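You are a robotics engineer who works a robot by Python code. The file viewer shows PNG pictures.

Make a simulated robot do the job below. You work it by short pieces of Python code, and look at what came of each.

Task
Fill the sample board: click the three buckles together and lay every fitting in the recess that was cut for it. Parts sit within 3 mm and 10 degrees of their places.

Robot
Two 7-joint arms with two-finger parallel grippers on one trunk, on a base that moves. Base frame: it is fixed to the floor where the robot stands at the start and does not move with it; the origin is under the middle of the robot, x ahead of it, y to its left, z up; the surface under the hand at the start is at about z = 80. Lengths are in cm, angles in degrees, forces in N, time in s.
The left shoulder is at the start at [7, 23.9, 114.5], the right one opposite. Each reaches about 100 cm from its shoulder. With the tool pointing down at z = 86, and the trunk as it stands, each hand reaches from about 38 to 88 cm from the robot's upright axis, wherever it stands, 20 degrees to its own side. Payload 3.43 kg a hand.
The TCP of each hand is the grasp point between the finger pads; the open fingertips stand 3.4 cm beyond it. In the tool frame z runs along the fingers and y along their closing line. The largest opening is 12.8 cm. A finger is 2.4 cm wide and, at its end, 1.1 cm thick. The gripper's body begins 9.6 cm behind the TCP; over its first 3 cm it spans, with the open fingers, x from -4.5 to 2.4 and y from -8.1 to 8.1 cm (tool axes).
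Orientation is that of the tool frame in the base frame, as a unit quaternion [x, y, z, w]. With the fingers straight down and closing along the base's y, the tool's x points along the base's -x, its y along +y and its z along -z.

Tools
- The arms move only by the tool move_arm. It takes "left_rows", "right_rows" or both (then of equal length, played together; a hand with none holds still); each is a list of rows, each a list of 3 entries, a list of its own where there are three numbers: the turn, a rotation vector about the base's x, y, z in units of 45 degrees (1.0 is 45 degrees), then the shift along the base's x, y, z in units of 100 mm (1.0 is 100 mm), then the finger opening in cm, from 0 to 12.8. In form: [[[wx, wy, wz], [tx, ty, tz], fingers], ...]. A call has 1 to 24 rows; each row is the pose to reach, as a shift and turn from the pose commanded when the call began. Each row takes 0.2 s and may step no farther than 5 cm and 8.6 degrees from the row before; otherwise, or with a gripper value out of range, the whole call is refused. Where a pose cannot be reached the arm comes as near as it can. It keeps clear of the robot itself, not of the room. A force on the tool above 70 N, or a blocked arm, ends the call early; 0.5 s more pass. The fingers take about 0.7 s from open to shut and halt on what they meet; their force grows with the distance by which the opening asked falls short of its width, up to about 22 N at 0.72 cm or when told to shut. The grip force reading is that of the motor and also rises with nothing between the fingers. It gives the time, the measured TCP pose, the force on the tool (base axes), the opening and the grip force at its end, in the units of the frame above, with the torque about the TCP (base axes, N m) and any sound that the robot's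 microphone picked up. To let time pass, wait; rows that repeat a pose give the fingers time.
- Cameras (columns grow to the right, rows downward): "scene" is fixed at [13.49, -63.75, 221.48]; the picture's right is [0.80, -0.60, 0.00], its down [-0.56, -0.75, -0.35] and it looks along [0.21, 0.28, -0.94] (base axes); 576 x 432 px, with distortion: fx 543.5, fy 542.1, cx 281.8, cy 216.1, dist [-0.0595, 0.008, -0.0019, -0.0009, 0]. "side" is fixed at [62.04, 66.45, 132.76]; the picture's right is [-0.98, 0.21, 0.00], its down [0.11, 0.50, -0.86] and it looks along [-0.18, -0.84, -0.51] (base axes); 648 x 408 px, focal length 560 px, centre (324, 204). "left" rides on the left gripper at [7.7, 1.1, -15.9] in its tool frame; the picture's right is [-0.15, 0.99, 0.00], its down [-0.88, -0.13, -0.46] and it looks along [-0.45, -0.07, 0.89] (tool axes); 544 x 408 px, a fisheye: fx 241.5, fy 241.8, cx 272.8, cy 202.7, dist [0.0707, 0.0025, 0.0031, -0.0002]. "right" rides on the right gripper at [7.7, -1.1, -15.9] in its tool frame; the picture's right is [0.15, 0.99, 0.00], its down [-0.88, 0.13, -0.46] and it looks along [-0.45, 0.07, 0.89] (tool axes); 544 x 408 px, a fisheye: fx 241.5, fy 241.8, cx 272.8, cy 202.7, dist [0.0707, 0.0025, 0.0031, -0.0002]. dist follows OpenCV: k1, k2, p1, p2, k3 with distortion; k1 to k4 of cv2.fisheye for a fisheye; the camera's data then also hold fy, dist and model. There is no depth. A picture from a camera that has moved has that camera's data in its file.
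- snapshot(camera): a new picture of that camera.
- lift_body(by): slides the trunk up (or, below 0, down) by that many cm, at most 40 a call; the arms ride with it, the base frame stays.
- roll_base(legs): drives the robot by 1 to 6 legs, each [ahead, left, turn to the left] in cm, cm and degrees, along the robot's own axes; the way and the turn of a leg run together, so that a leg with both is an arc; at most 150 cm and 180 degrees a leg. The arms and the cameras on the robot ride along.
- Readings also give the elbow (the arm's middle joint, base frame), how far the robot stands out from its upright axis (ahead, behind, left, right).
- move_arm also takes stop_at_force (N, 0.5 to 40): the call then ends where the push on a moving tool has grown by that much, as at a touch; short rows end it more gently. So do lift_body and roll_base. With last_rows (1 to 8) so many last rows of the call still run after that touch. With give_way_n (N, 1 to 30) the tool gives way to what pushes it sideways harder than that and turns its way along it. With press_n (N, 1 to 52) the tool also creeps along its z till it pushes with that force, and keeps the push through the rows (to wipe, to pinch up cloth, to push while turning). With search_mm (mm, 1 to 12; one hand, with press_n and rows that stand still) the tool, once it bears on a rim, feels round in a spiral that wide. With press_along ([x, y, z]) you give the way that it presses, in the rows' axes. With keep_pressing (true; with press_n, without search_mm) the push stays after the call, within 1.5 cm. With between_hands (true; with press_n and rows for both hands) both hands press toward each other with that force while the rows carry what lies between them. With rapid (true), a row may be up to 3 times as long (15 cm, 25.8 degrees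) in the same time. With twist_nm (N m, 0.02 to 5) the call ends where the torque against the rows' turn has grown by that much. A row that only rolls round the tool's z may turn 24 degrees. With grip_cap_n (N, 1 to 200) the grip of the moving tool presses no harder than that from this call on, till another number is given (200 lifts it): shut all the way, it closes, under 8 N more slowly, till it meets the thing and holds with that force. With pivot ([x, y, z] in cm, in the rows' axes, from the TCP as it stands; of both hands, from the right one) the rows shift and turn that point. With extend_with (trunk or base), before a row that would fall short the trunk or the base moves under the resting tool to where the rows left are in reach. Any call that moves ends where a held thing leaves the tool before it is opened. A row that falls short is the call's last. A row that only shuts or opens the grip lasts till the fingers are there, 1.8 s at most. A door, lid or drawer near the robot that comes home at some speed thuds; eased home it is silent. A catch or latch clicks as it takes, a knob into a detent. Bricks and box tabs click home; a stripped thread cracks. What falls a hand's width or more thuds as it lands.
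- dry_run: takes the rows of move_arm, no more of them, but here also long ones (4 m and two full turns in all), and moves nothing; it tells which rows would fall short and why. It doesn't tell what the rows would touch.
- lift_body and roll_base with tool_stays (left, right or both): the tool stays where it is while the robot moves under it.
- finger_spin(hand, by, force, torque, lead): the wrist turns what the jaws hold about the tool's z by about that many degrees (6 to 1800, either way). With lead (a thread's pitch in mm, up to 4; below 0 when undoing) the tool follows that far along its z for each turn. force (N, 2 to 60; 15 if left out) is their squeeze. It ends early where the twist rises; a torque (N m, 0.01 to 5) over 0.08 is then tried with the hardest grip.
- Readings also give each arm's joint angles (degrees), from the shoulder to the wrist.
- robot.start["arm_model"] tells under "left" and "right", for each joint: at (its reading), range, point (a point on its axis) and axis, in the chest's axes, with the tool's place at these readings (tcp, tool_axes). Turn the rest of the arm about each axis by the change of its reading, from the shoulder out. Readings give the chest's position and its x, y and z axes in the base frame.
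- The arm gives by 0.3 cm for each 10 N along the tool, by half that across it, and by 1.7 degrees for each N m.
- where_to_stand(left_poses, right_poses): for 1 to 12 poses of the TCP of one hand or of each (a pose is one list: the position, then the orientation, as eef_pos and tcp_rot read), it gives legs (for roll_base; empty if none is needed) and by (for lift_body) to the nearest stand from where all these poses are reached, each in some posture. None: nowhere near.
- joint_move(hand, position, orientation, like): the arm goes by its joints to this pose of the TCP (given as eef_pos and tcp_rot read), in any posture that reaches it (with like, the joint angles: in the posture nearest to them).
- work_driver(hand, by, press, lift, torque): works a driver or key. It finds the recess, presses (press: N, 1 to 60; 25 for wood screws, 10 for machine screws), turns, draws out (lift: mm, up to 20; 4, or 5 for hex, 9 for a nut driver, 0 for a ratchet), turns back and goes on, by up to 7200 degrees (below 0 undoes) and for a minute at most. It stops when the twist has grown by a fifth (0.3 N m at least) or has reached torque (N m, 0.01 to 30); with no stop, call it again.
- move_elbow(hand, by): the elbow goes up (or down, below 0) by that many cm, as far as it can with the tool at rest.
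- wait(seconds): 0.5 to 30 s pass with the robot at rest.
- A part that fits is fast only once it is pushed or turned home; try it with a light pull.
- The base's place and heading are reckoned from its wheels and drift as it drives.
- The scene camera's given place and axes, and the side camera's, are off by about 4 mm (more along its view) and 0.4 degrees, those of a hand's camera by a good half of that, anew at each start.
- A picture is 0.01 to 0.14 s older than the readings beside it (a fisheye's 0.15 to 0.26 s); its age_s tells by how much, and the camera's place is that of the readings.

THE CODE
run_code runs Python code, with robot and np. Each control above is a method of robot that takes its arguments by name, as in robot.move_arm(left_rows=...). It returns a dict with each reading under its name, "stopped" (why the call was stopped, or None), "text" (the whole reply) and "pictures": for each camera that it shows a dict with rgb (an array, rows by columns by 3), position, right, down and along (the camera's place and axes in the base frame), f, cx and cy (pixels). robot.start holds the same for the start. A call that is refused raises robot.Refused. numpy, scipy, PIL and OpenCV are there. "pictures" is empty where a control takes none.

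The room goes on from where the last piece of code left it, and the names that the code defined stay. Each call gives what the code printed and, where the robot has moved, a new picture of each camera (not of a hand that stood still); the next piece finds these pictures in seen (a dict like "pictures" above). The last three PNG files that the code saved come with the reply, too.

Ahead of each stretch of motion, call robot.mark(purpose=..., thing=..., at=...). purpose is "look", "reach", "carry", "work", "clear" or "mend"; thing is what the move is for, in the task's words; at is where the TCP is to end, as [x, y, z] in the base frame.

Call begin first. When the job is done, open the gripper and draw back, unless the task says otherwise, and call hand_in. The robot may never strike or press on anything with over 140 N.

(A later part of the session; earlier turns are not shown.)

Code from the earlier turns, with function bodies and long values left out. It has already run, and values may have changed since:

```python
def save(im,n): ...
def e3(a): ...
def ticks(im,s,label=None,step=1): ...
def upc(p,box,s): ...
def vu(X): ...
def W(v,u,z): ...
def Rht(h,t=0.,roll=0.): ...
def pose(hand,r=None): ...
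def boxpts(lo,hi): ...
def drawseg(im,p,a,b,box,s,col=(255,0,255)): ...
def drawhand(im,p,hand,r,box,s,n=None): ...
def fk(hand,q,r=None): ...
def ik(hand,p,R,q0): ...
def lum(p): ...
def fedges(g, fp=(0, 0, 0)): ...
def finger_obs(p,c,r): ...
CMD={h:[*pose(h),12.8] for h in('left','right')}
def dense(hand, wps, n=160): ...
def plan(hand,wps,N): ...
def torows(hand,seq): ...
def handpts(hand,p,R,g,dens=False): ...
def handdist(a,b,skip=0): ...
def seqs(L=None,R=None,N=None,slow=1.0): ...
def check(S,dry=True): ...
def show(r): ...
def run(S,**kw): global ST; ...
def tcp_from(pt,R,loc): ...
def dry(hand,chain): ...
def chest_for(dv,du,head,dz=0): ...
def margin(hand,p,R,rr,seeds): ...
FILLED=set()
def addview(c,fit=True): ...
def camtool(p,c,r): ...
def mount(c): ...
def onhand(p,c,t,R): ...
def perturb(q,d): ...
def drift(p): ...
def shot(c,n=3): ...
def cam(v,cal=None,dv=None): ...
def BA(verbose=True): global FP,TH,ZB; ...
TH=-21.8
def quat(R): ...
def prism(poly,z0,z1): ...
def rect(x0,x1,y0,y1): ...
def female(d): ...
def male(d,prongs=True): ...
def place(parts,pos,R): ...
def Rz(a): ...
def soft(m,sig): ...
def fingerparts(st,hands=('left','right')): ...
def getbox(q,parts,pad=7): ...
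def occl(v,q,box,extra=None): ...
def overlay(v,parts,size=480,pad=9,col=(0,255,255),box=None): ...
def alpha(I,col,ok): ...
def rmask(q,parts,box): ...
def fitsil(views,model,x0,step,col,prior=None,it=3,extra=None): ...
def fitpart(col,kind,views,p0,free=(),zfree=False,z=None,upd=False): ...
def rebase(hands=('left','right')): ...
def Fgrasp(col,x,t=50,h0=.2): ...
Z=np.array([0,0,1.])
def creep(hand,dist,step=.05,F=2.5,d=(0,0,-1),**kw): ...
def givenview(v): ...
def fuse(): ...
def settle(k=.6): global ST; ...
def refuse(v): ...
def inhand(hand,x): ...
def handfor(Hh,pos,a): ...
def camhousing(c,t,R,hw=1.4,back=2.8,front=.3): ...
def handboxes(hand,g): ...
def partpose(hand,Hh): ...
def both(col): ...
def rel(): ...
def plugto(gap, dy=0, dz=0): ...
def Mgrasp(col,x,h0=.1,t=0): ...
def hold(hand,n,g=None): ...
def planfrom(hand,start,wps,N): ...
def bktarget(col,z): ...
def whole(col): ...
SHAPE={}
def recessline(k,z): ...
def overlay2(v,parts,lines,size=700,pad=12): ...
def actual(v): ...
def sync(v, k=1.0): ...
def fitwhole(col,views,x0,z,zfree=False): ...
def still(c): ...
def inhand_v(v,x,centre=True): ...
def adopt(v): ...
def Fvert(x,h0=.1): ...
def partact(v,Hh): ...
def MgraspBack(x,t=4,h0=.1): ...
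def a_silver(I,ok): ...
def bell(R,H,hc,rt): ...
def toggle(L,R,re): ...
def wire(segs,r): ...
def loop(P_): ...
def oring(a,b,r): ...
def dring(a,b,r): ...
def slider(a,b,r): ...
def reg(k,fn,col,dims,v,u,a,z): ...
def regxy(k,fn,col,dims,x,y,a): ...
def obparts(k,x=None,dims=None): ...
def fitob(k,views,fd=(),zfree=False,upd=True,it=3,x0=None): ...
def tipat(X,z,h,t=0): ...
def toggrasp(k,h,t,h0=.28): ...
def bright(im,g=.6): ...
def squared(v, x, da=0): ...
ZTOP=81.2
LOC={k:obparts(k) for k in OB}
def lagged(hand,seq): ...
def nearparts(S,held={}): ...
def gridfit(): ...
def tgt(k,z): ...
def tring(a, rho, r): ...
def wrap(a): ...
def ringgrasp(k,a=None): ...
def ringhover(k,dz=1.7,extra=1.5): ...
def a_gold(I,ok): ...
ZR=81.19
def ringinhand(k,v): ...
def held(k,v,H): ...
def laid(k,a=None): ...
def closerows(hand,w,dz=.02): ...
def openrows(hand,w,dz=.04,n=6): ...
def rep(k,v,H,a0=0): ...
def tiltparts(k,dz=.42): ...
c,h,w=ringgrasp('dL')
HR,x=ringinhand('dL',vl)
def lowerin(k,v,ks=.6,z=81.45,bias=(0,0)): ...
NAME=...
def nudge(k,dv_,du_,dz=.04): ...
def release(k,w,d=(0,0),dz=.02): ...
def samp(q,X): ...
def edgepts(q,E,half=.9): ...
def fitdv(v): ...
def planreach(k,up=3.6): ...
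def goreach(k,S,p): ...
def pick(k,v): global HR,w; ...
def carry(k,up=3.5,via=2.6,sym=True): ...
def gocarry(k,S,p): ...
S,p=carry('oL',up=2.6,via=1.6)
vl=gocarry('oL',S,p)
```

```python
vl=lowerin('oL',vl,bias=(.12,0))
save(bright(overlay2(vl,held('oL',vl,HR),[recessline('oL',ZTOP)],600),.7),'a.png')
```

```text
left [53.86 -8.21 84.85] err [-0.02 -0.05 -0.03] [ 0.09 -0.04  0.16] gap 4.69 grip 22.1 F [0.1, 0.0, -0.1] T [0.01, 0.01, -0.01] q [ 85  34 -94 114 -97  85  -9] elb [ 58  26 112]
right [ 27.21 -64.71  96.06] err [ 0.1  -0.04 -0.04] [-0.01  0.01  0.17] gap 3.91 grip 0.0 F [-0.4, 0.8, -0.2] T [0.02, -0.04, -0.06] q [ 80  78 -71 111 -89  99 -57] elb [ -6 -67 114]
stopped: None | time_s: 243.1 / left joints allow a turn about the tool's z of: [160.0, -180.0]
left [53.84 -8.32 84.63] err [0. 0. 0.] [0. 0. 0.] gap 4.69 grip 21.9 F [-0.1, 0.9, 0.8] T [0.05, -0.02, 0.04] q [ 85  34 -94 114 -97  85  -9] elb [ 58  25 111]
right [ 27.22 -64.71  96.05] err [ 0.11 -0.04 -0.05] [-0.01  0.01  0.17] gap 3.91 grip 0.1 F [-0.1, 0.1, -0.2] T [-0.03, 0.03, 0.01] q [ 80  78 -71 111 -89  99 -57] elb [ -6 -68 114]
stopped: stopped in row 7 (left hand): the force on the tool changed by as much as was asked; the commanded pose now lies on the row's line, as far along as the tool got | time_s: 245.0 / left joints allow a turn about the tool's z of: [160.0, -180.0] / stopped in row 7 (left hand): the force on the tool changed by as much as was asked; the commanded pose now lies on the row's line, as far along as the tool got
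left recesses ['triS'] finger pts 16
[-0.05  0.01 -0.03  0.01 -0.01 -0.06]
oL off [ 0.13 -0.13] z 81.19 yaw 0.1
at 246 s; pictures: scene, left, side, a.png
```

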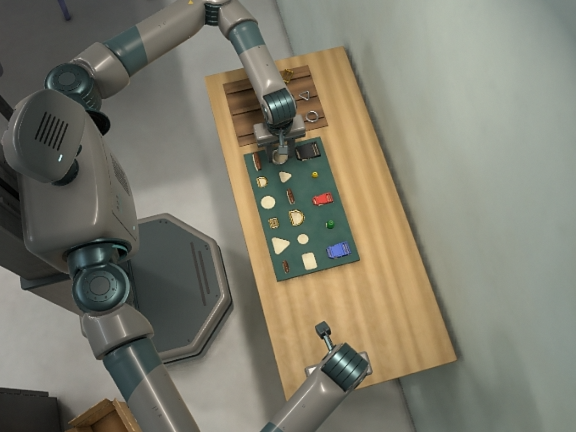

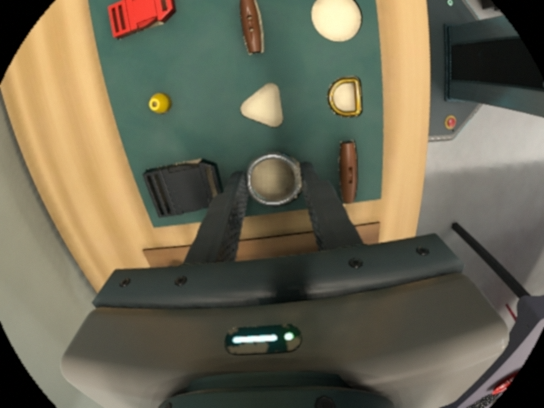

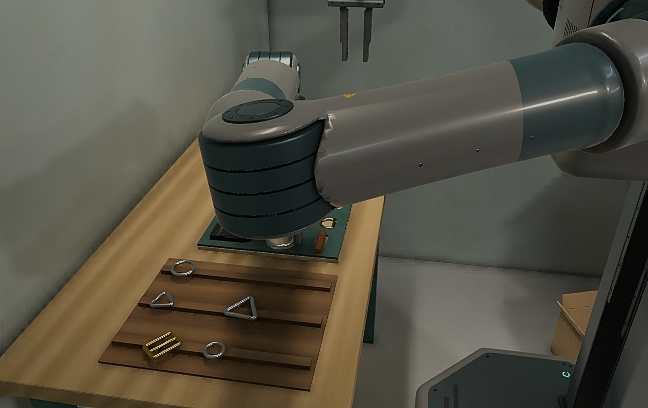

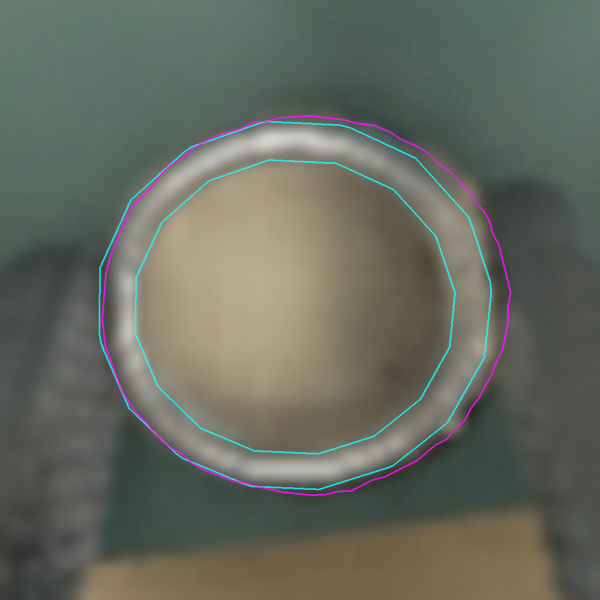

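```python
def release(k,w,d=(0,0),dz=.02,pre=0,wide=1.2):
    p,R,_=CMD['left']; p=p+d[0]*e3(TH)+d[1]*e3(TH+90)+dz*Z
    robot.mark(purpose='clear',thing=NAME[k],at=[float(x) for x in p])
    run({'left':[(p,R,0)]*pre+[(p,R,w+g) for g in(.1,.35,.8,wide)]}); settle()
    FILLED.add(k); LOC[k]=laid(k)
    v=addview('left'); fitdv(v); vs={'cam':'side','p':shot('side',6)}
    b=getbox(cam(v),laid(k),9); b2=getbox(cam(vs),laid(k),9)
    save(np.concatenate([np.concatenate([bright(overlay(v,[],500,box=b),.7),bright(overlay(v,laid(k),500,box=b),.7)],1),np.concatenate([bright(overlay(vs,[],500,box=b2),.7),bright(overlay(vs,laid(k),500,box=b2),.7)],1)],0),'a.png')
    return v
vl=release('oL',4.69,(-.09,.09),dz=.03,pre=2)
```

```text
left [53.74 -8.18 84.51] err [-0.08  0.01 -0.16] [0.06 0.16 0.02] gap 5.86 grip 0.0 F [0.6, -0.2, 0.6] T [0.0, -0.03, 0.03] q [ 85  34 -94 114 -97  85  -9] elb [ 58  25 111]
right [ 27.21 -64.71  96.06] err [ 0.1  -0.04 -0.04] [-0.01  0.02  0.13] gap 3.91 grip 0.1 F [0.1, 0.3, 0.7] T [0.01, -0.01, 0.02] q [ 80  78 -71 111 -89  99 -57] elb [ -6 -68 114]
stopped: None | time_s: 247.3 / left joints allow a turn about the tool's z of: [160.0, -180.0]
left recesses [] finger pts 6
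at 248 s; pictures: scene, left, side, a.png
```

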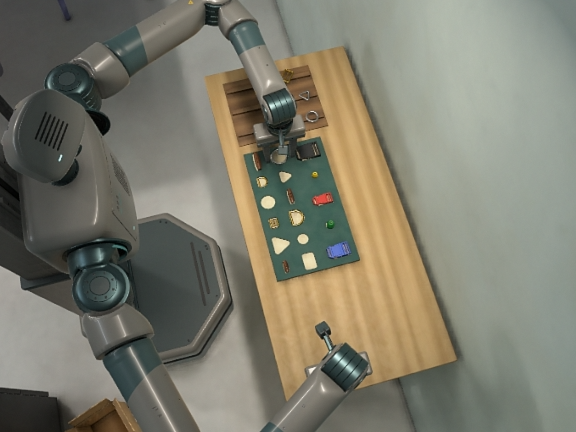

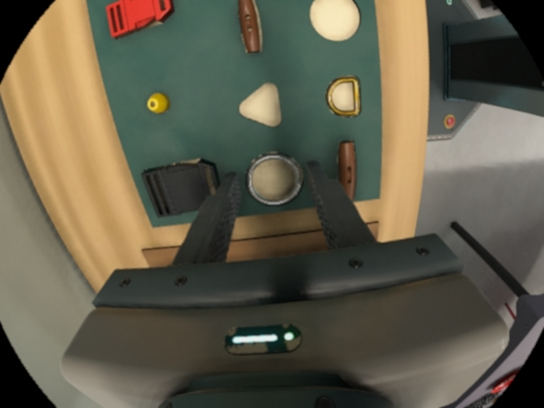

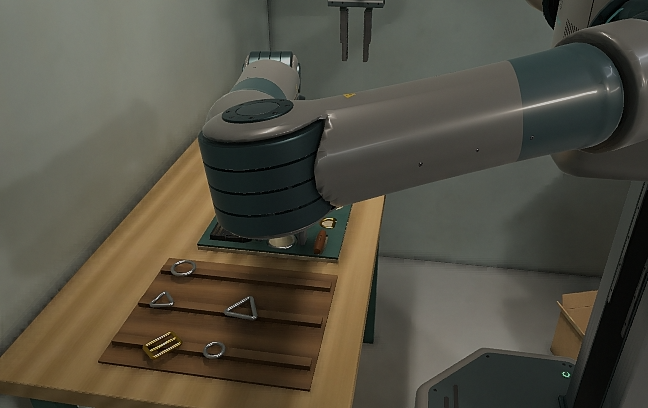

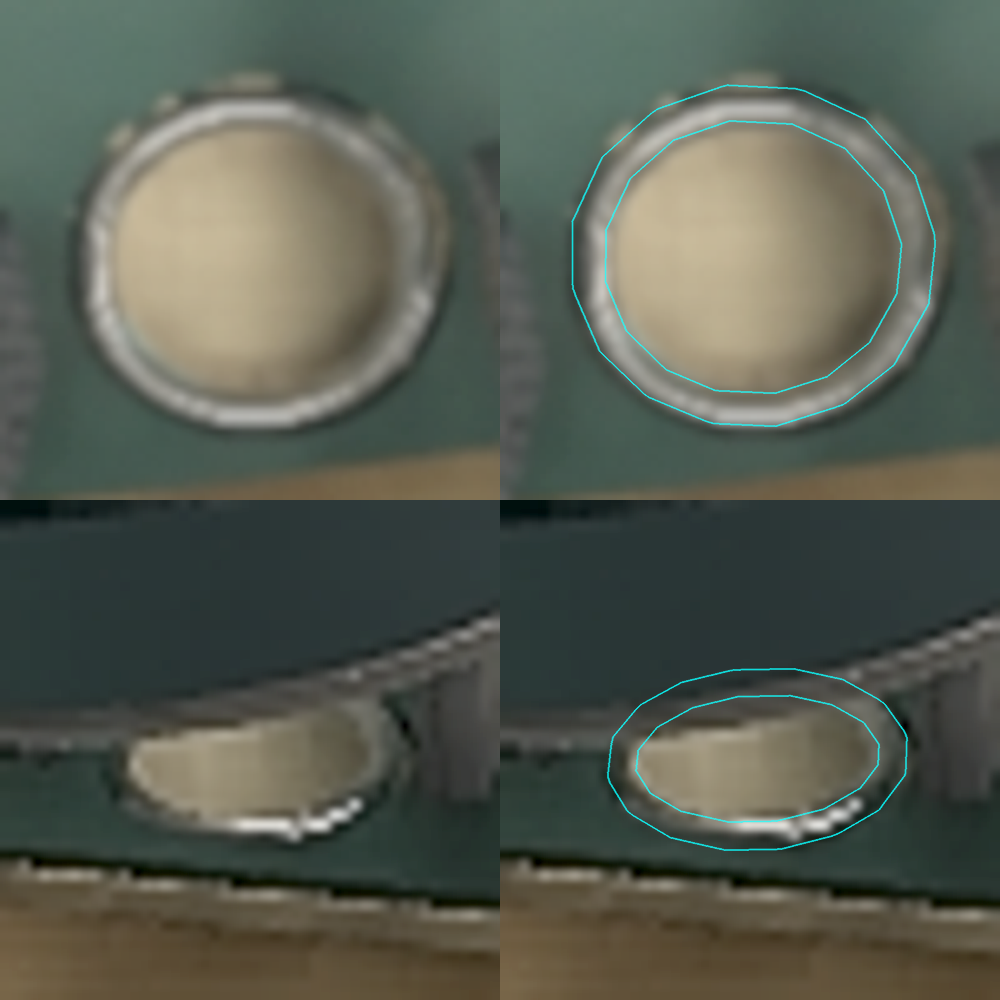

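```python
S,p=planreach('triS',up=3.8)
vl=goreach('triS',S,p)
print(ringgrasp('triS'),SHAPE['triS'].min(0),SHAPE['triS'].max(0),SHAPE['triL'].min(0),SHAPE['triL'].max(0))
```

```text
left rows 11 max v 72.9 min z 81.72 | hands apart 43.3
every row is in reach
left nearest [('oL', 0.53), ('black', 0.79), ('triS', 1.61)]
left [72.52  3.75 86.31] err [0.15 0.11 0.02] [-0.03  0.16 -0.25] gap 4.43 grip 0.2 F [-0.2, -0.5, -0.2] T [0.01, 0.0, -0.01] q [ 87  45 -92  90 -92  86  -2] elb [ 56  34 113]
right [ 27.22 -64.68  96.08] err [ 0.11 -0.   -0.02] [-0.01  0.02  0.12] gap 3.91 grip 0.1 F [0.5, 0.5, -0.6] T [0.01, -0.01, -0.01] q [ 80  78 -70 111 -88 100 -57] elb [ -6 -68 114]
stopped: None | time_s: 250.4 / left joints allow a turn about the tool's z of: [170.0, -170.0]
left recesses [] finger pts 0
[0. 0. 0. 0. 0. 0.]
triS vu [65.49 30.16] a-TH 43.5 z 81.19 dims []
(array([72.32398433,  3.86222142]), np.float64(-68.28658086283716), 2.983545985470157) [-1.32720503 -1.77971217] [1.91197684 1.76345541] [-1.72880792 -2.37245958] [2.69915205 2.42598869]
at 251 s; pictures: scene, left, side, a.png
```

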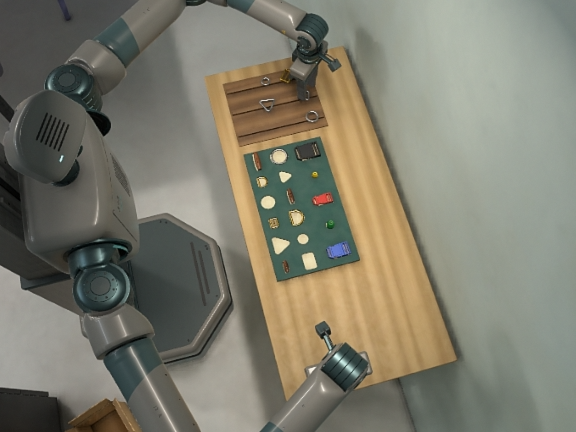

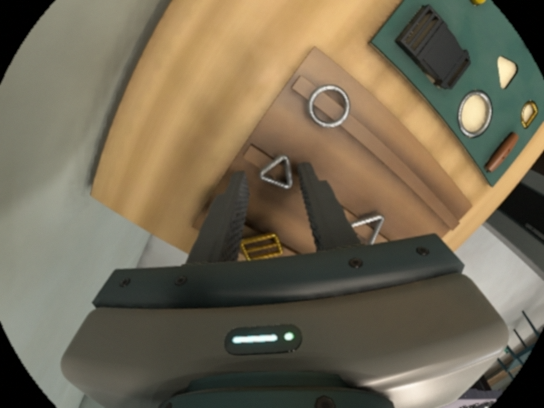

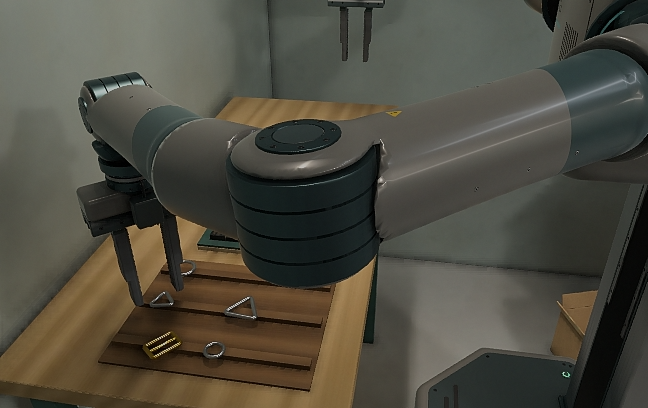

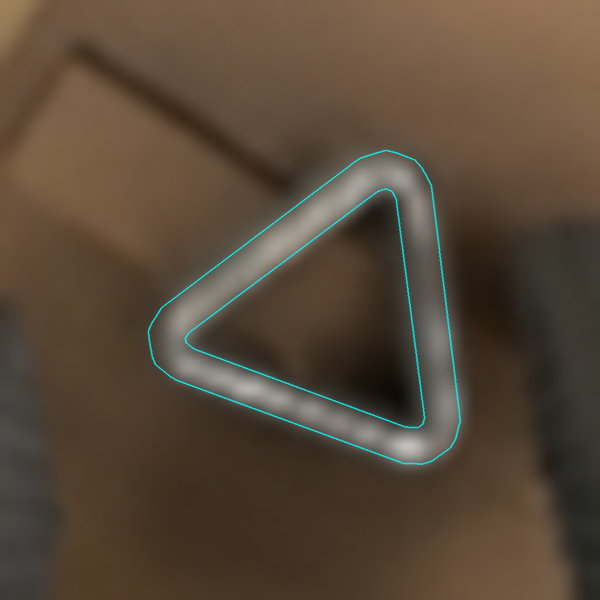

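```python
def pick(k,v,extra=1.0,dz=.03,dist=.7):
    global HR,w
    sync(v,.6); c,h,w=ringgrasp(k); p,R=tipat(c,ZR+.3,h)
    run(seqs(L=[(p,R,w+extra)],N=3)); r=creep('left',dist,.07,2.5); print('tips at',pose('left')[0][2]-3.4)
    assert r['stopped']
    p,R,_=CMD['left']
    run({'left':[(p+dz*Z,R,g) for g in(w+extra-.35,w+extra-.7,w-.2,0,0,0)]}); settle()
    v=addview('left'); fitdv(v); HR,x=ringinhand(k,v); LOC.pop(k)
    save(overlay(v,held(k,v,HR),600,pad=14),'a.png'); return v
vl=pick('triS',vl,extra=.9,dz=.04,dist=.63)
```

```text
left [72.28  3.75 84.72] err [-0.04 -0.11 -0.17] [-0.06 -0.09 -0.11] gap 3.83 grip 0.0 F [-0.7, 0.0, 0.2] T [-0.01, 0.01, 0.0] q [ 85  45 -92  90 -94  84  -1] elb [ 56  34 112]
right [ 27.22 -64.69  96.07] err [ 0.11 -0.03 -0.03] [-0.01  0.01  0.17] gap 3.91 grip 0.1 F [0.0, -0.3, 0.4] T [-0.06, 0.0, 0.02] q [ 80  78 -70 111 -88 100 -57] elb [ -6 -68 114]
stopped: None | time_s: 252.3 / left joints allow a turn about the tool's z of: [170.0, -170.0]
left [72.17  3.84 84.54] err [0. 0. 0.] [0. 0. 0.] gap 3.83 grip 0.0 F [-0.5, 0.7, -0.2] T [0.01, 0.01, -0.02] q [ 85  45 -92  90 -94  84  -1] elb [ 55  34 112]
right [ 27.23 -64.68  96.06] err [ 0.12 -0.02 -0.04] [-0.01  0.01  0.17] gap 3.91 grip 0.1 F [-0.4, 0.4, 0.1] T [0.02, 0.0, 0.02] q [ 80  78 -70 111 -88 100 -57] elb [ -6 -68 114]
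stopped: stopped in row 7 (left hand): the force on the tool changed by as much as was asked; the commanded pose now lies on the row's line, as far along as the tool got | time_s: 254.3 / left joints allow a turn about the tool's z of: [170.0, -170.0] / stopped in row 7 (left hand): the force on the tool changed by as much as was asked; the commanded pose now lies on the row's line, as far along as the tool got
tips at 81.14
left [72.16  3.79 84.71] err [-0.01 -0.05  0.13] [0.16 0.03 0.16] gap 3.01 grip 21.9 F [0.5, 0.2, 1.3] T [-0.03, 0.0, -0.01] q [ 85  45 -92  90 -94  84  -1] elb [ 56  33 112]
right [ 27.22 -64.69  96.07] err [ 0.11 -0.03 -0.03] [-0.01  0.01  0.17] gap 3.91 grip 0.1 F [0.1, 0.4, -0.6] T [0.0, -0.03, 0.0] q [ 80  78 -70 111 -88 100 -57] elb [ -6 -68 114]
stopped: None | time_s: 255.6 / left joints allow a turn about the tool's z of: [170.0, -170.0]
left recesses [] finger pts 0
triS vu [65.47 29.98] a-TH 42.7 z 81.30 dims []
in hand [0.08 0.31 3.43] yaw off square 0.8
at 256 s; pictures: scene, left, side, a.png
```

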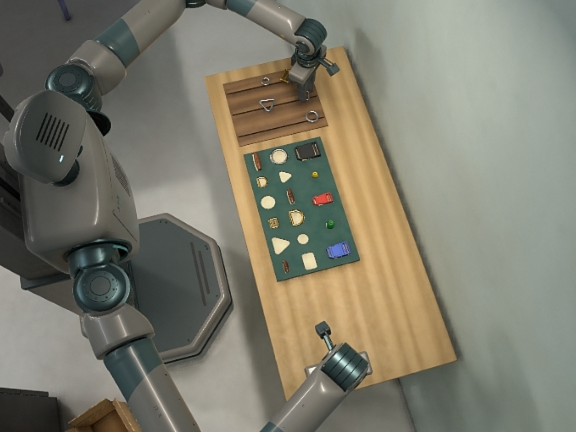

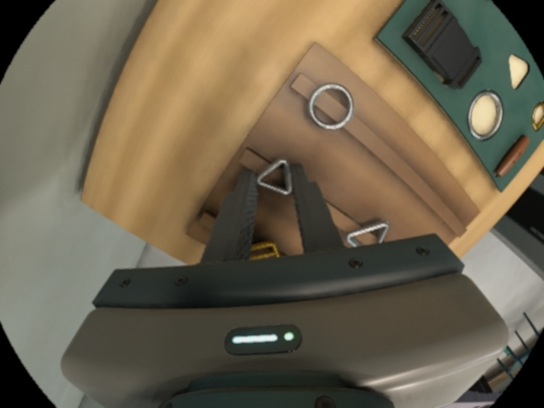

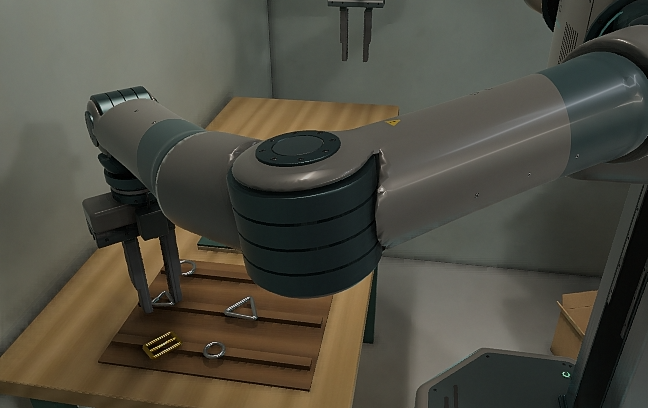

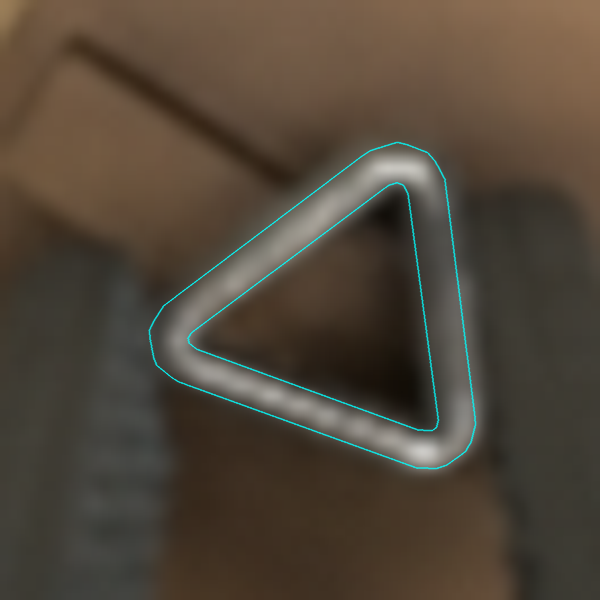

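```python
HR[0][1]=.33
S,p=carry('triS',up=3.8,via=3.0,sym=False)
vl=gocarry('triS',S,p)
```

```text
left rows 12 max v 72.6 min z 81.84 | hands apart 37.1
every row is in reach
left nearest [('oL', 2.35), ('togM', 2.66), ('black', 2.93)]
left [ 51.69 -14.15  85.33] err [-0.08 -0.14 -0.1 ] [-0.08  0.15 -0.26] gap 3.01 grip 21.2 F [0.8, -0.2, -0.9] T [-0.01, -0.01, 0.01] q [ 86  25 -94 111 -96  86  -5] elb [ 59  19 112]
right [ 27.21 -64.71  96.06] err [ 0.1  -0.05 -0.05] [-0.03 -0.15  0.14] gap 3.91 grip 0.0 F [-0.3, -0.3, 1.0] T [-0.03, -0.01, -0.03] q [ 81  78 -71 111 -88 100 -57] elb [ -6 -68 114]
stopped: None | time_s: 259.0 / left joints allow a turn about the tool's z of: [160.0, -180.0]
left recesses ['oM'] finger pts 0
{'near': 21, 'right': 0} [ 0.   -0.05  0.03 -0.02  0.06  0.08]
triS off [ 0.02 -0.17] z 81.89 yaw -0.1
at 260 s; pictures: scene, left, side, a.png
```

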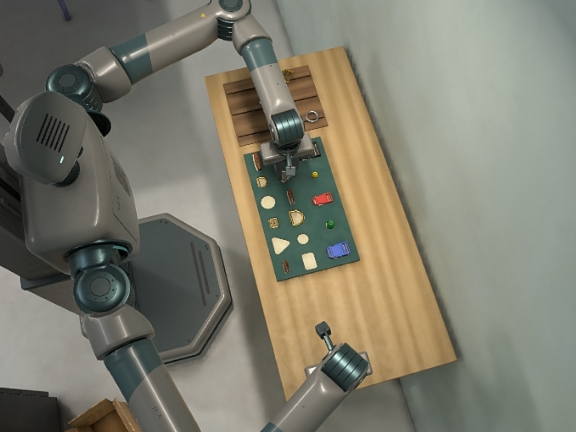

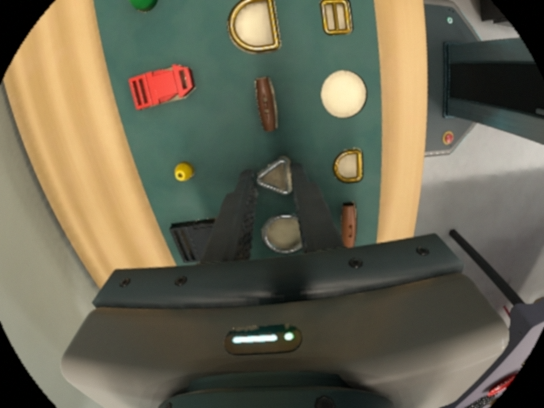

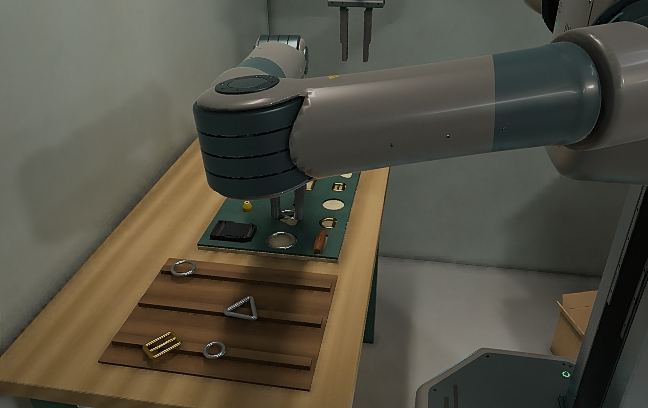

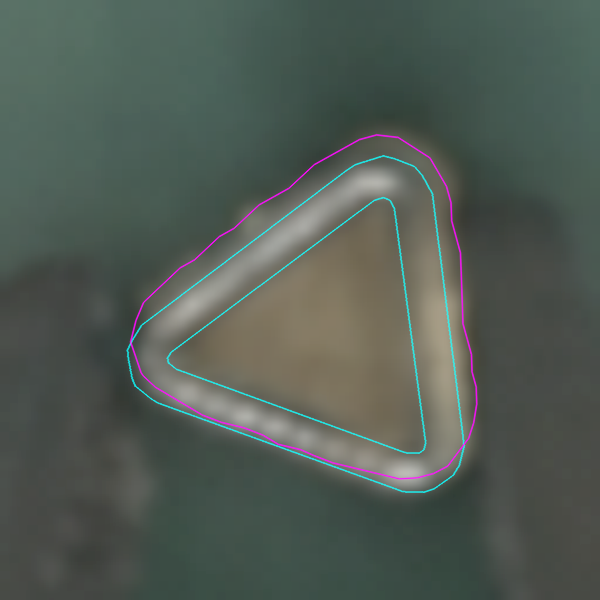

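```python
vl=lowerin('triS',vl,bias=(.04,0))
save(bright(overlay2(vl,held('triS',vl,HR),[recessline('triS',ZTOP)],600),.7),'a.png')
```

```text
left [ 51.81 -13.87  84.82] err [ 0.    0.16 -0.06] [-0.08  0.15 -0.26] gap 3.01 grip 21.2 F [-0.7, -0.5, -0.1] T [-0.03, -0.01, -0.01] q [ 86  26 -94 111 -96  86  -5] elb [ 58  19 111]
right [ 27.21 -64.71  96.06] err [ 0.1  -0.03 -0.04] [-0.01  0.01  0.17] gap 3.91 grip 0.0 F [0.2, -0.1, -0.6] T [0.03, 0.01, 0.02] q [ 81  78 -71 111 -88 100 -57] elb [ -6 -68 114]
stopped: None | time_s: 260.6 / left joints allow a turn about the tool's z of: [160.0, -180.0]
left [ 51.98 -13.75  84.61] err [0. 0. 0.] [0. 0. 0.] gap 3.01 grip 21.6 F [0.1, 0.4, -0.6] T [0.01, -0.04, 0.0] q [ 86  26 -94 110 -96  86  -5] elb [ 58  20 111]
right [ 27.23 -64.7   96.05] err [ 0.12 -0.02 -0.05] [-0.01  0.01  0.17] gap 3.91 grip 0.0 F [0.6, 0.9, -0.4] T [-0.02, 0.01, 0.0] q [ 81  78 -71 111 -88 100 -57] elb [ -6 -68 114]
stopped: stopped in row 9 (left hand): the force on the tool changed by as much as was asked; the commanded pose now lies on the row's line, as far along as the tool got | time_s: 262.9 / left joints allow a turn about the tool's z of: [160.0, -180.0] / stopped in row 9 (left hand): the force on the tool changed by as much as was asked; the commanded pose now lies on the row's line, as far along as the tool got
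left recesses ['oM'] finger pts 0
[-0.01 -0.04  0.04 -0.01  0.09  0.11]
triS off [0.14 0.2 ] z 81.19 yaw -0.1
at 263 s; pictures: scene, left, side, a.png
```

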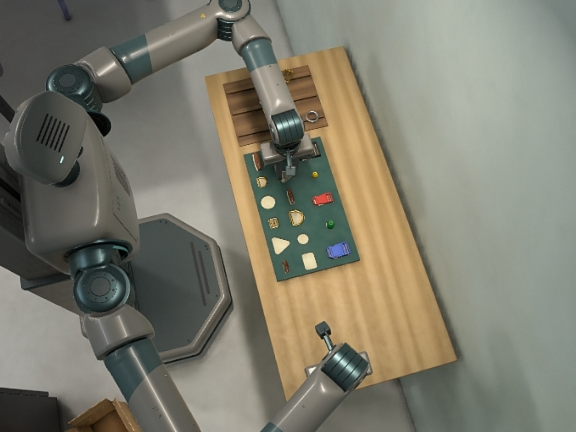

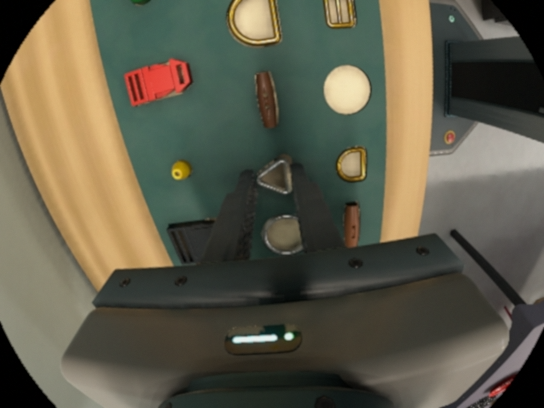

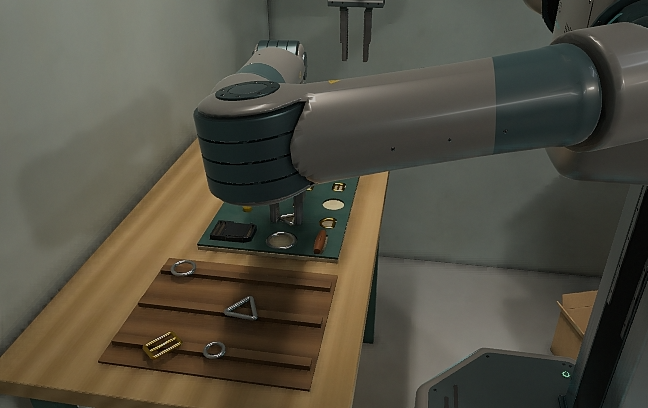

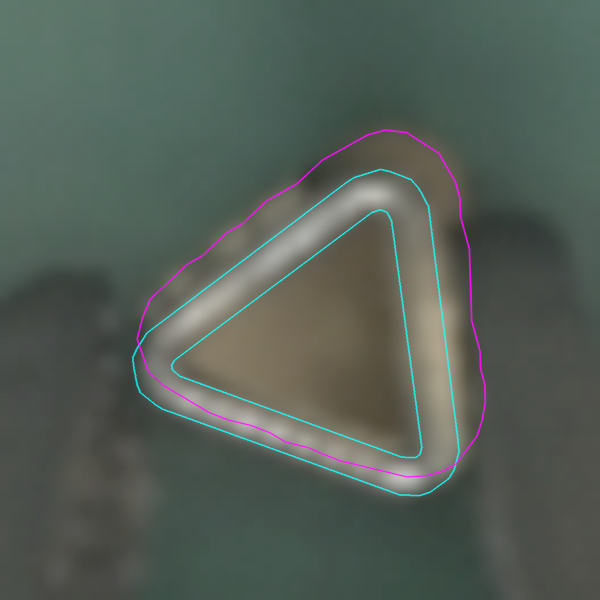

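```python
vl=nudge('triS',-.13,-.17)
save(bright(overlay2(vl,held('triS',vl,HR),[recessline('triS',ZTOP)],600),.7),'a.png')
```

```text
left [ 51.8  -14.    84.62] err [-0.01 -0.09 -0.01] [ 0.01  0.01 -0.02] gap 3.01 grip 21.7 F [0.0, 0.4, -0.2] T [-0.02, -0.01, 0.01] q [ 86  26 -94 111 -96  86  -5] elb [ 58  19 111]
right [ 27.21 -64.71  96.06] err [ 0.1  -0.03 -0.04] [-0.01  0.02 -0.02] gap 3.91 grip 0.1 F [-0.3, 0.4, -0.2] T [-0.01, 0.0, -0.01] q [ 81  78 -71 111 -88 100 -57] elb [ -6 -68 114]
stopped: None | time_s: 264.0 / left joints allow a turn about the tool's z of: [160.0, -180.0]
left recesses ['oM'] finger pts 0
[-0.02 -0.02  0.04  0.    0.1   0.07]
triS off [0.06 0.01] z 81.29 yaw -0.1
at 265 s; pictures: scene, side, a.png
```

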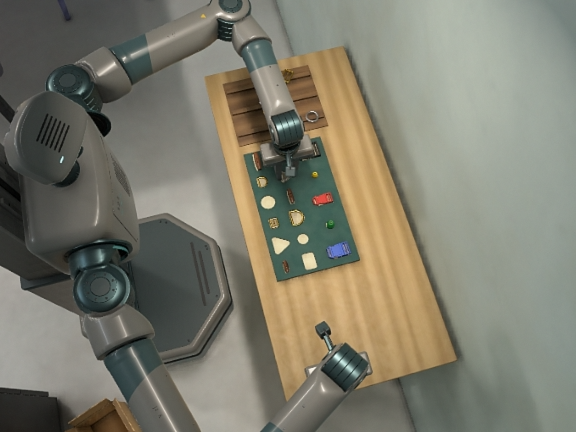

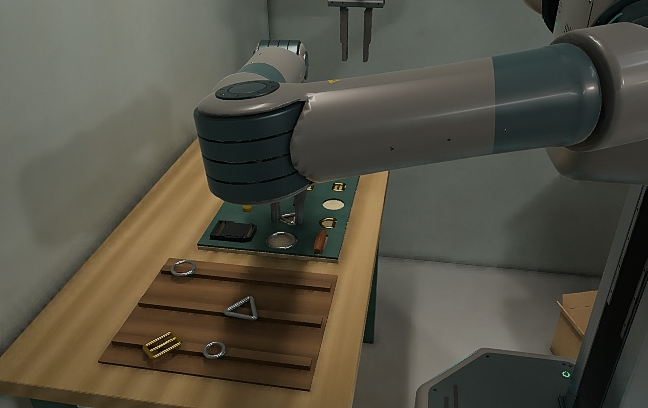

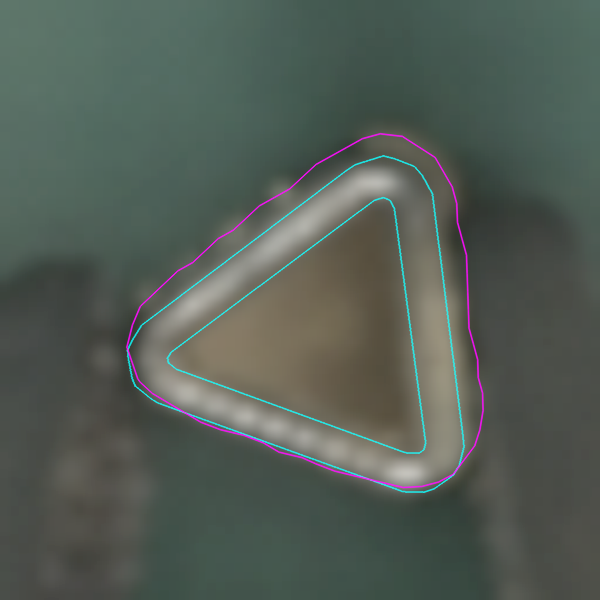

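```python
vl=release('triS',3.01,(-.04,-.02),dz=0)
```

```text
left [ 51.74 -14.11  84.6 ] err [-0.06 -0.15 -0.06] [ 0.1  -0.33  0.38] gap 4.21 grip 0.1 F [0.1, 0.8, 0.0] T [0.0, -0.01, 0.01] q [ 86  26 -94 111 -96  86  -4] elb [ 58  19 111]
right [ 27.21 -64.72  96.06] err [ 0.1  -0.04 -0.04] [-0.01  0.02  0.12] gap 3.91 grip 0.0 F [-0.2, 0.2, 0.7] T [0.01, 0.04, 0.03] q [ 81  78 -71 111 -88 100 -57] elb [ -6 -68 114]
stopped: None | time_s: 266.0 / left joints allow a turn about the tool's z of: [160.0, -180.0]
left recesses ['oM'] finger pts 0
at 266 s; pictures: scene, left, side, a.png
```

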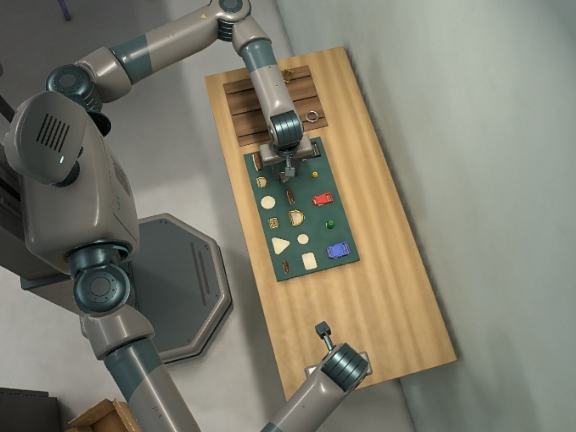

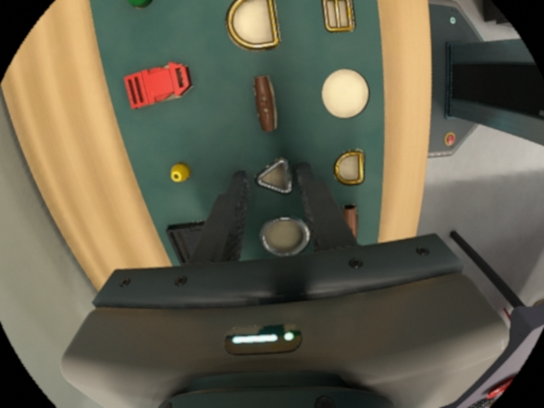

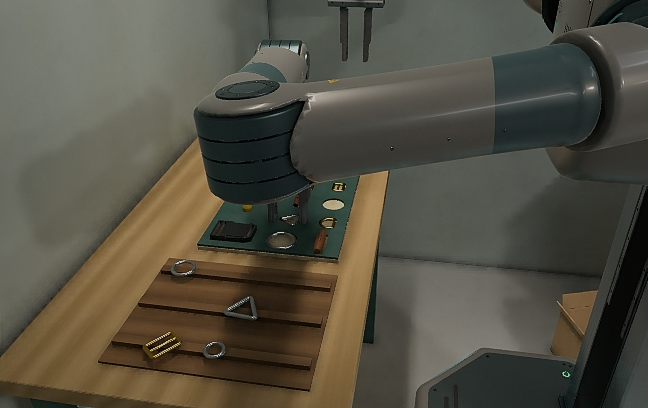

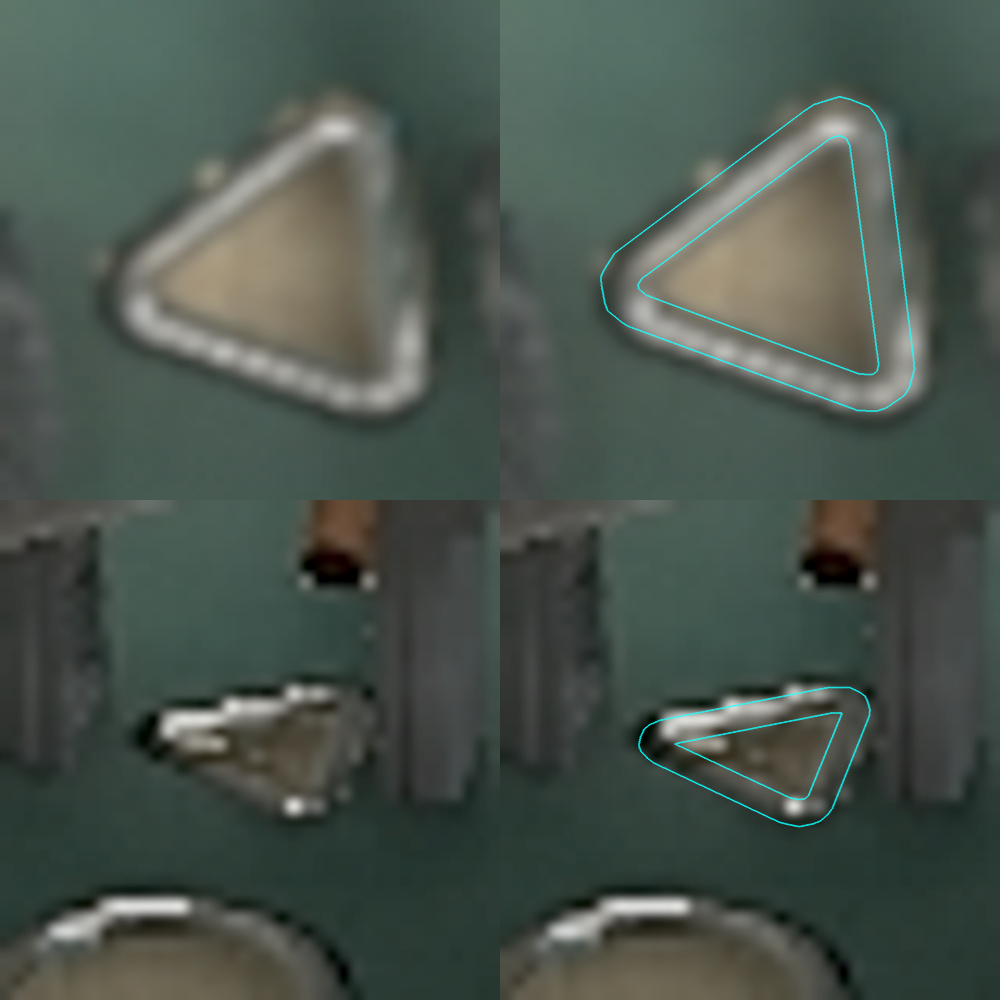

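```python
pl,Rl,gl=CMD['left']; p,R,g=ringhover('oM')
S=seqs(L=[(pl+4.2*Z,Rl,gl),(p+2.2*Z,R,g),(p,R,g)]); check(S); nearparts(S)
vl=goreach('oM',S,p)
```

```text
left rows 10 max v 72.4 min z 81.83 | hands apart 37.2
every row is in reach
left nearest [('triS', 0.66), ('oM', 1.61), ('dS', 2.32)]
left [69.29 -3.59 86.17] err [ 0.01 -0.12 -0.12] [ 0.19 -0.28  0.16] gap 5.12 grip 0.0 F [-0.2, -0.3, -0.6] T [0.0, 0.03, 0.03] q [ 88  38 -94  92 -92  85 -36] elb [ 57  28 113]
right [ 27.21 -64.71  96.05] err [ 0.1  -0.03 -0.05] [-0.01  0.02  0.12] gap 3.91 grip 0.0 F [-0.2, 0.2, 0.0] T [0.0, -0.05, -0.02] q [ 82  78 -72 111 -88 100 -57] elb [ -7 -68 114]
stopped: None | time_s: 269.1 / left joints allow a turn about the tool's z of: [130.0, -210.0]
left recesses [] finger pts 2
[0. 0. 0. 0. 0. 0.]
oM vu [65.61 22.62] a-TH -0.0 z 81.19 dims []
at 270 s; pictures: scene, left, side, a.png
```

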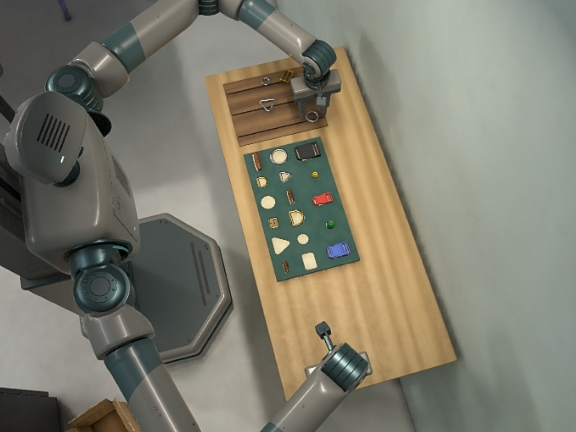

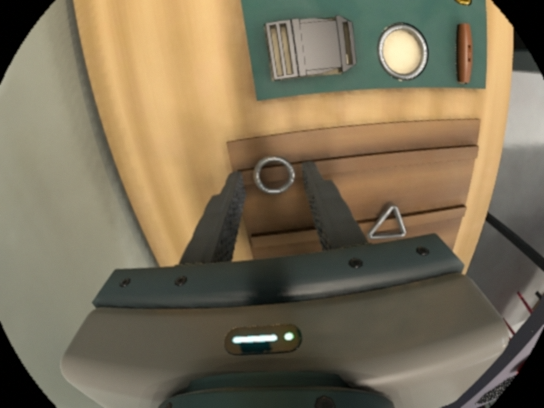

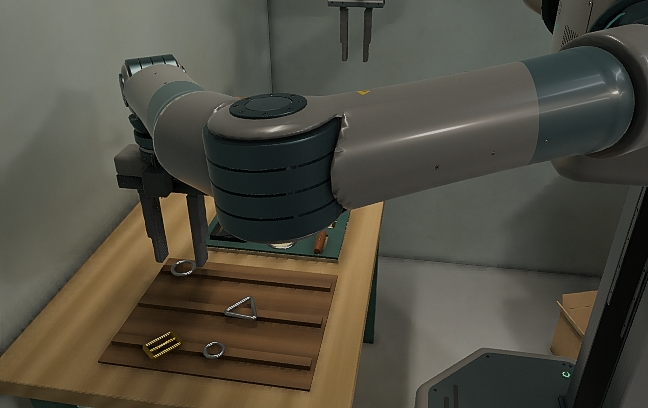

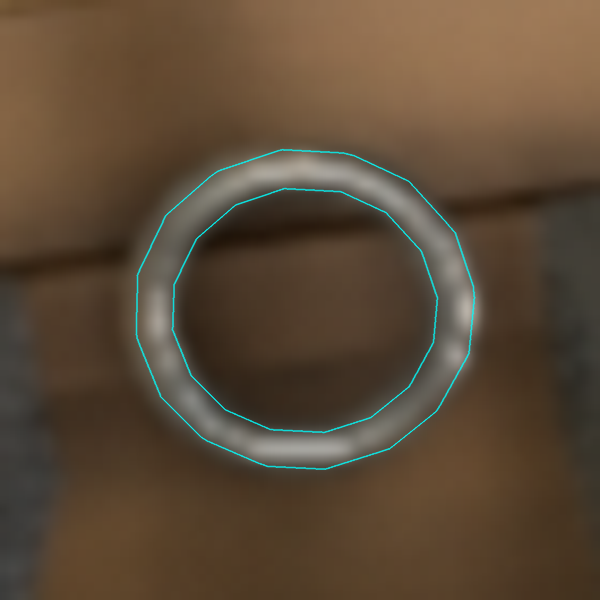

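```python
vl=pick('oM',vl,extra=1.0,dz=.03)
print(SHAPE['oM'].min(0),SHAPE['oM'].max(0))
```

```text
left [69.15 -3.26 84.91] err [-0.17  0.06  0.02] [-0.06  0.09  0.16] gap 4.71 grip 0.0 F [-0.7, 0.2, -0.3] T [0.04, -0.01, -0.03] q [ 87  38 -94  92 -93  84 -36] elb [ 57  29 112]
right [ 27.21 -64.71  96.06] err [ 0.1  -0.03 -0.04] [-0.01  0.02  0.12] gap 3.91 grip 0.0 F [0.6, -0.8, -0.2] T [0.0, 0.0, -0.01] q [ 82  78 -72 111 -88 100 -57] elb [ -7 -68 114]
stopped: None | time_s: 271.1 / left joints allow a turn about the tool's z of: [130.0, -210.0]
left [69.23 -3.18 84.59] err [0. 0. 0.] [0. 0. 0.] gap 4.71 grip 0.1 F [0.3, 0.7, 1.4] T [-0.01, 0.05, -0.03] q [ 87  38 -94  92 -93  84 -36] elb [ 57  28 112]
right [ 27.22 -64.72  96.04] err [ 0.11 -0.04 -0.06] [-0.01  0.02 -0.04] gap 3.91 grip 0.0 F [0.6, -0.2, -0.2] T [0.0, 0.01, 0.01] q [ 82  78 -72 111 -88 100 -57] elb [ -7 -68 114]
stopped: stopped in row 10 (left hand): the force on the tool changed by as much as was asked; the commanded pose now lies on the row's line, as far along as the tool got | time_s: 273.5 / left joints allow a turn about the tool's z of: [130.0, -210.0] / stopped in row 10 (left hand): the force on the tool changed by as much as was asked; the commanded pose now lies on the row's line, as far along as the tool got
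tips at 81.19
left [69.11 -3.34 84.71] err [-0.12 -0.16  0.09] [ 0.25  0.03 -0.16] gap 3.67 grip 22.2 F [0.0, 0.3, 0.3] T [0.02, 0.02, -0.02] q [ 87  38 -94  92 -93  84 -36] elb [ 57  28 112]
right [ 27.21 -64.71  96.06] err [ 0.1  -0.03 -0.04] [-0.01  0.02 -0.04] gap 3.91 grip 0.0 F [-0.6, 0.2, 0.4] T [0.0, 0.0, 0.0] q [ 82  78 -72 111 -88 100 -57] elb [ -7 -68 114]
stopped: None | time_s: 274.9 / left joints allow a turn about the tool's z of: [130.0, -210.0]
left recesses [] finger pts 0
oM vu [65.39 22.66] a-TH -0.0 z 81.27 dims []
in hand [-0.04  0.03  3.43] yaw off square 0.0
[-1.93009743 -1.98650175] [1.9324095  1.98720616]
at 275 s; pictures: scene, left, side, a.png
```

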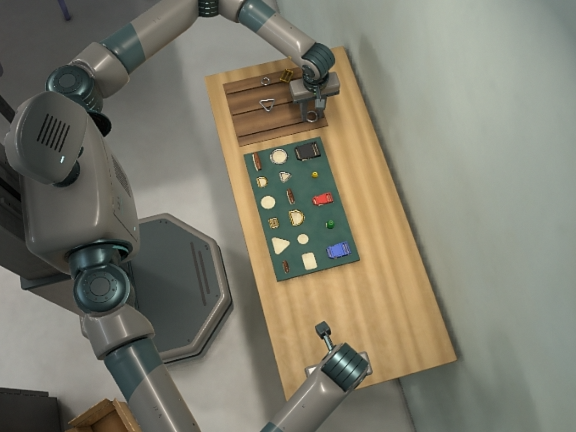

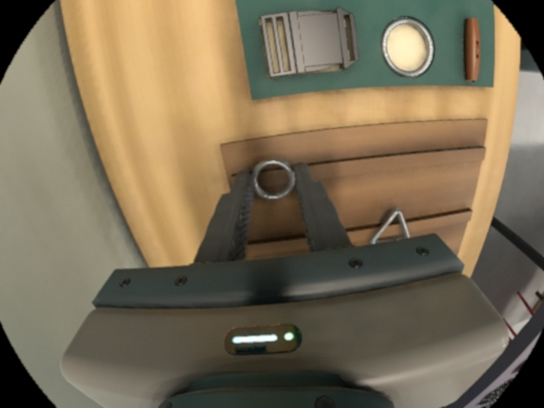

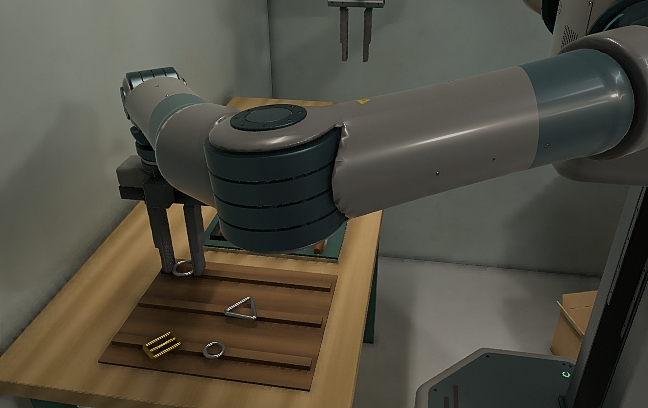

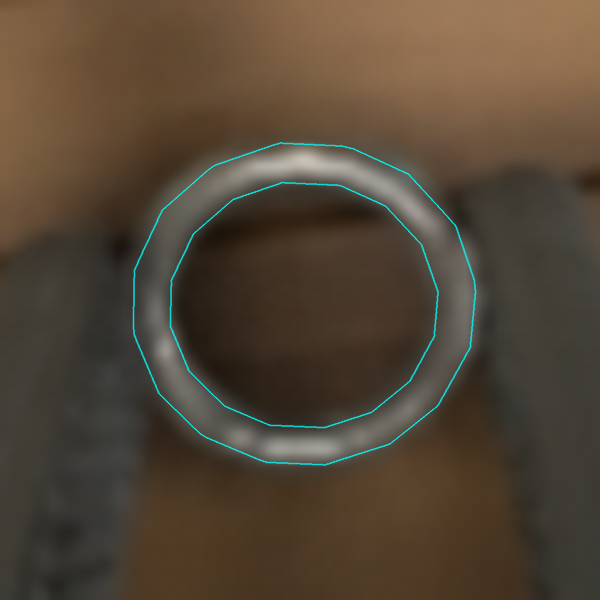

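```python
S,p=carry('oM',up=3.8,via=3.0)
vl=gocarry('oM',S,p)
```

```text
left rows 13 max v 72.3 min z 81.78 | hands apart 30.7
every row is in reach
left nearest [('togM', 2.97), ('dS', 3.02), ('black', 3.03)]
left [ 43.15 -17.62  85.4 ] err [ 0.12 -0.08 -0.03] [ 0.07 -0.03 -0.  ] gap 3.67 grip 21.8 F [0.8, 0.2, -0.1] T [0.0, -0.03, 0.02] q [ 86  17 -95 116 -96  86  10] elb [ 58  13 111]
right [ 27.21 -64.71  96.06] err [ 0.1  -0.03 -0.04] [-0.04 -0.14  0.16] gap 3.91 grip 0.0 F [0.9, 0.5, 0.3] T [-0.03, -0.01, -0.02] q [ 82  78 -72 111 -88 100 -57] elb [ -7 -68 114]
stopped: None | time_s: 278.6 / left joints allow a turn about the tool's z of: [180.0, -170.0]
left recesses ['oS'] finger pts 0
{'near': 12, 'right': 0} [-0.1  -0.06  0.03 -0.09  0.05 -0.05]
oM off [ 0.09 -0.16] z 81.96 yaw 0.0
at 279 s; pictures: scene, left, side, a.png
```

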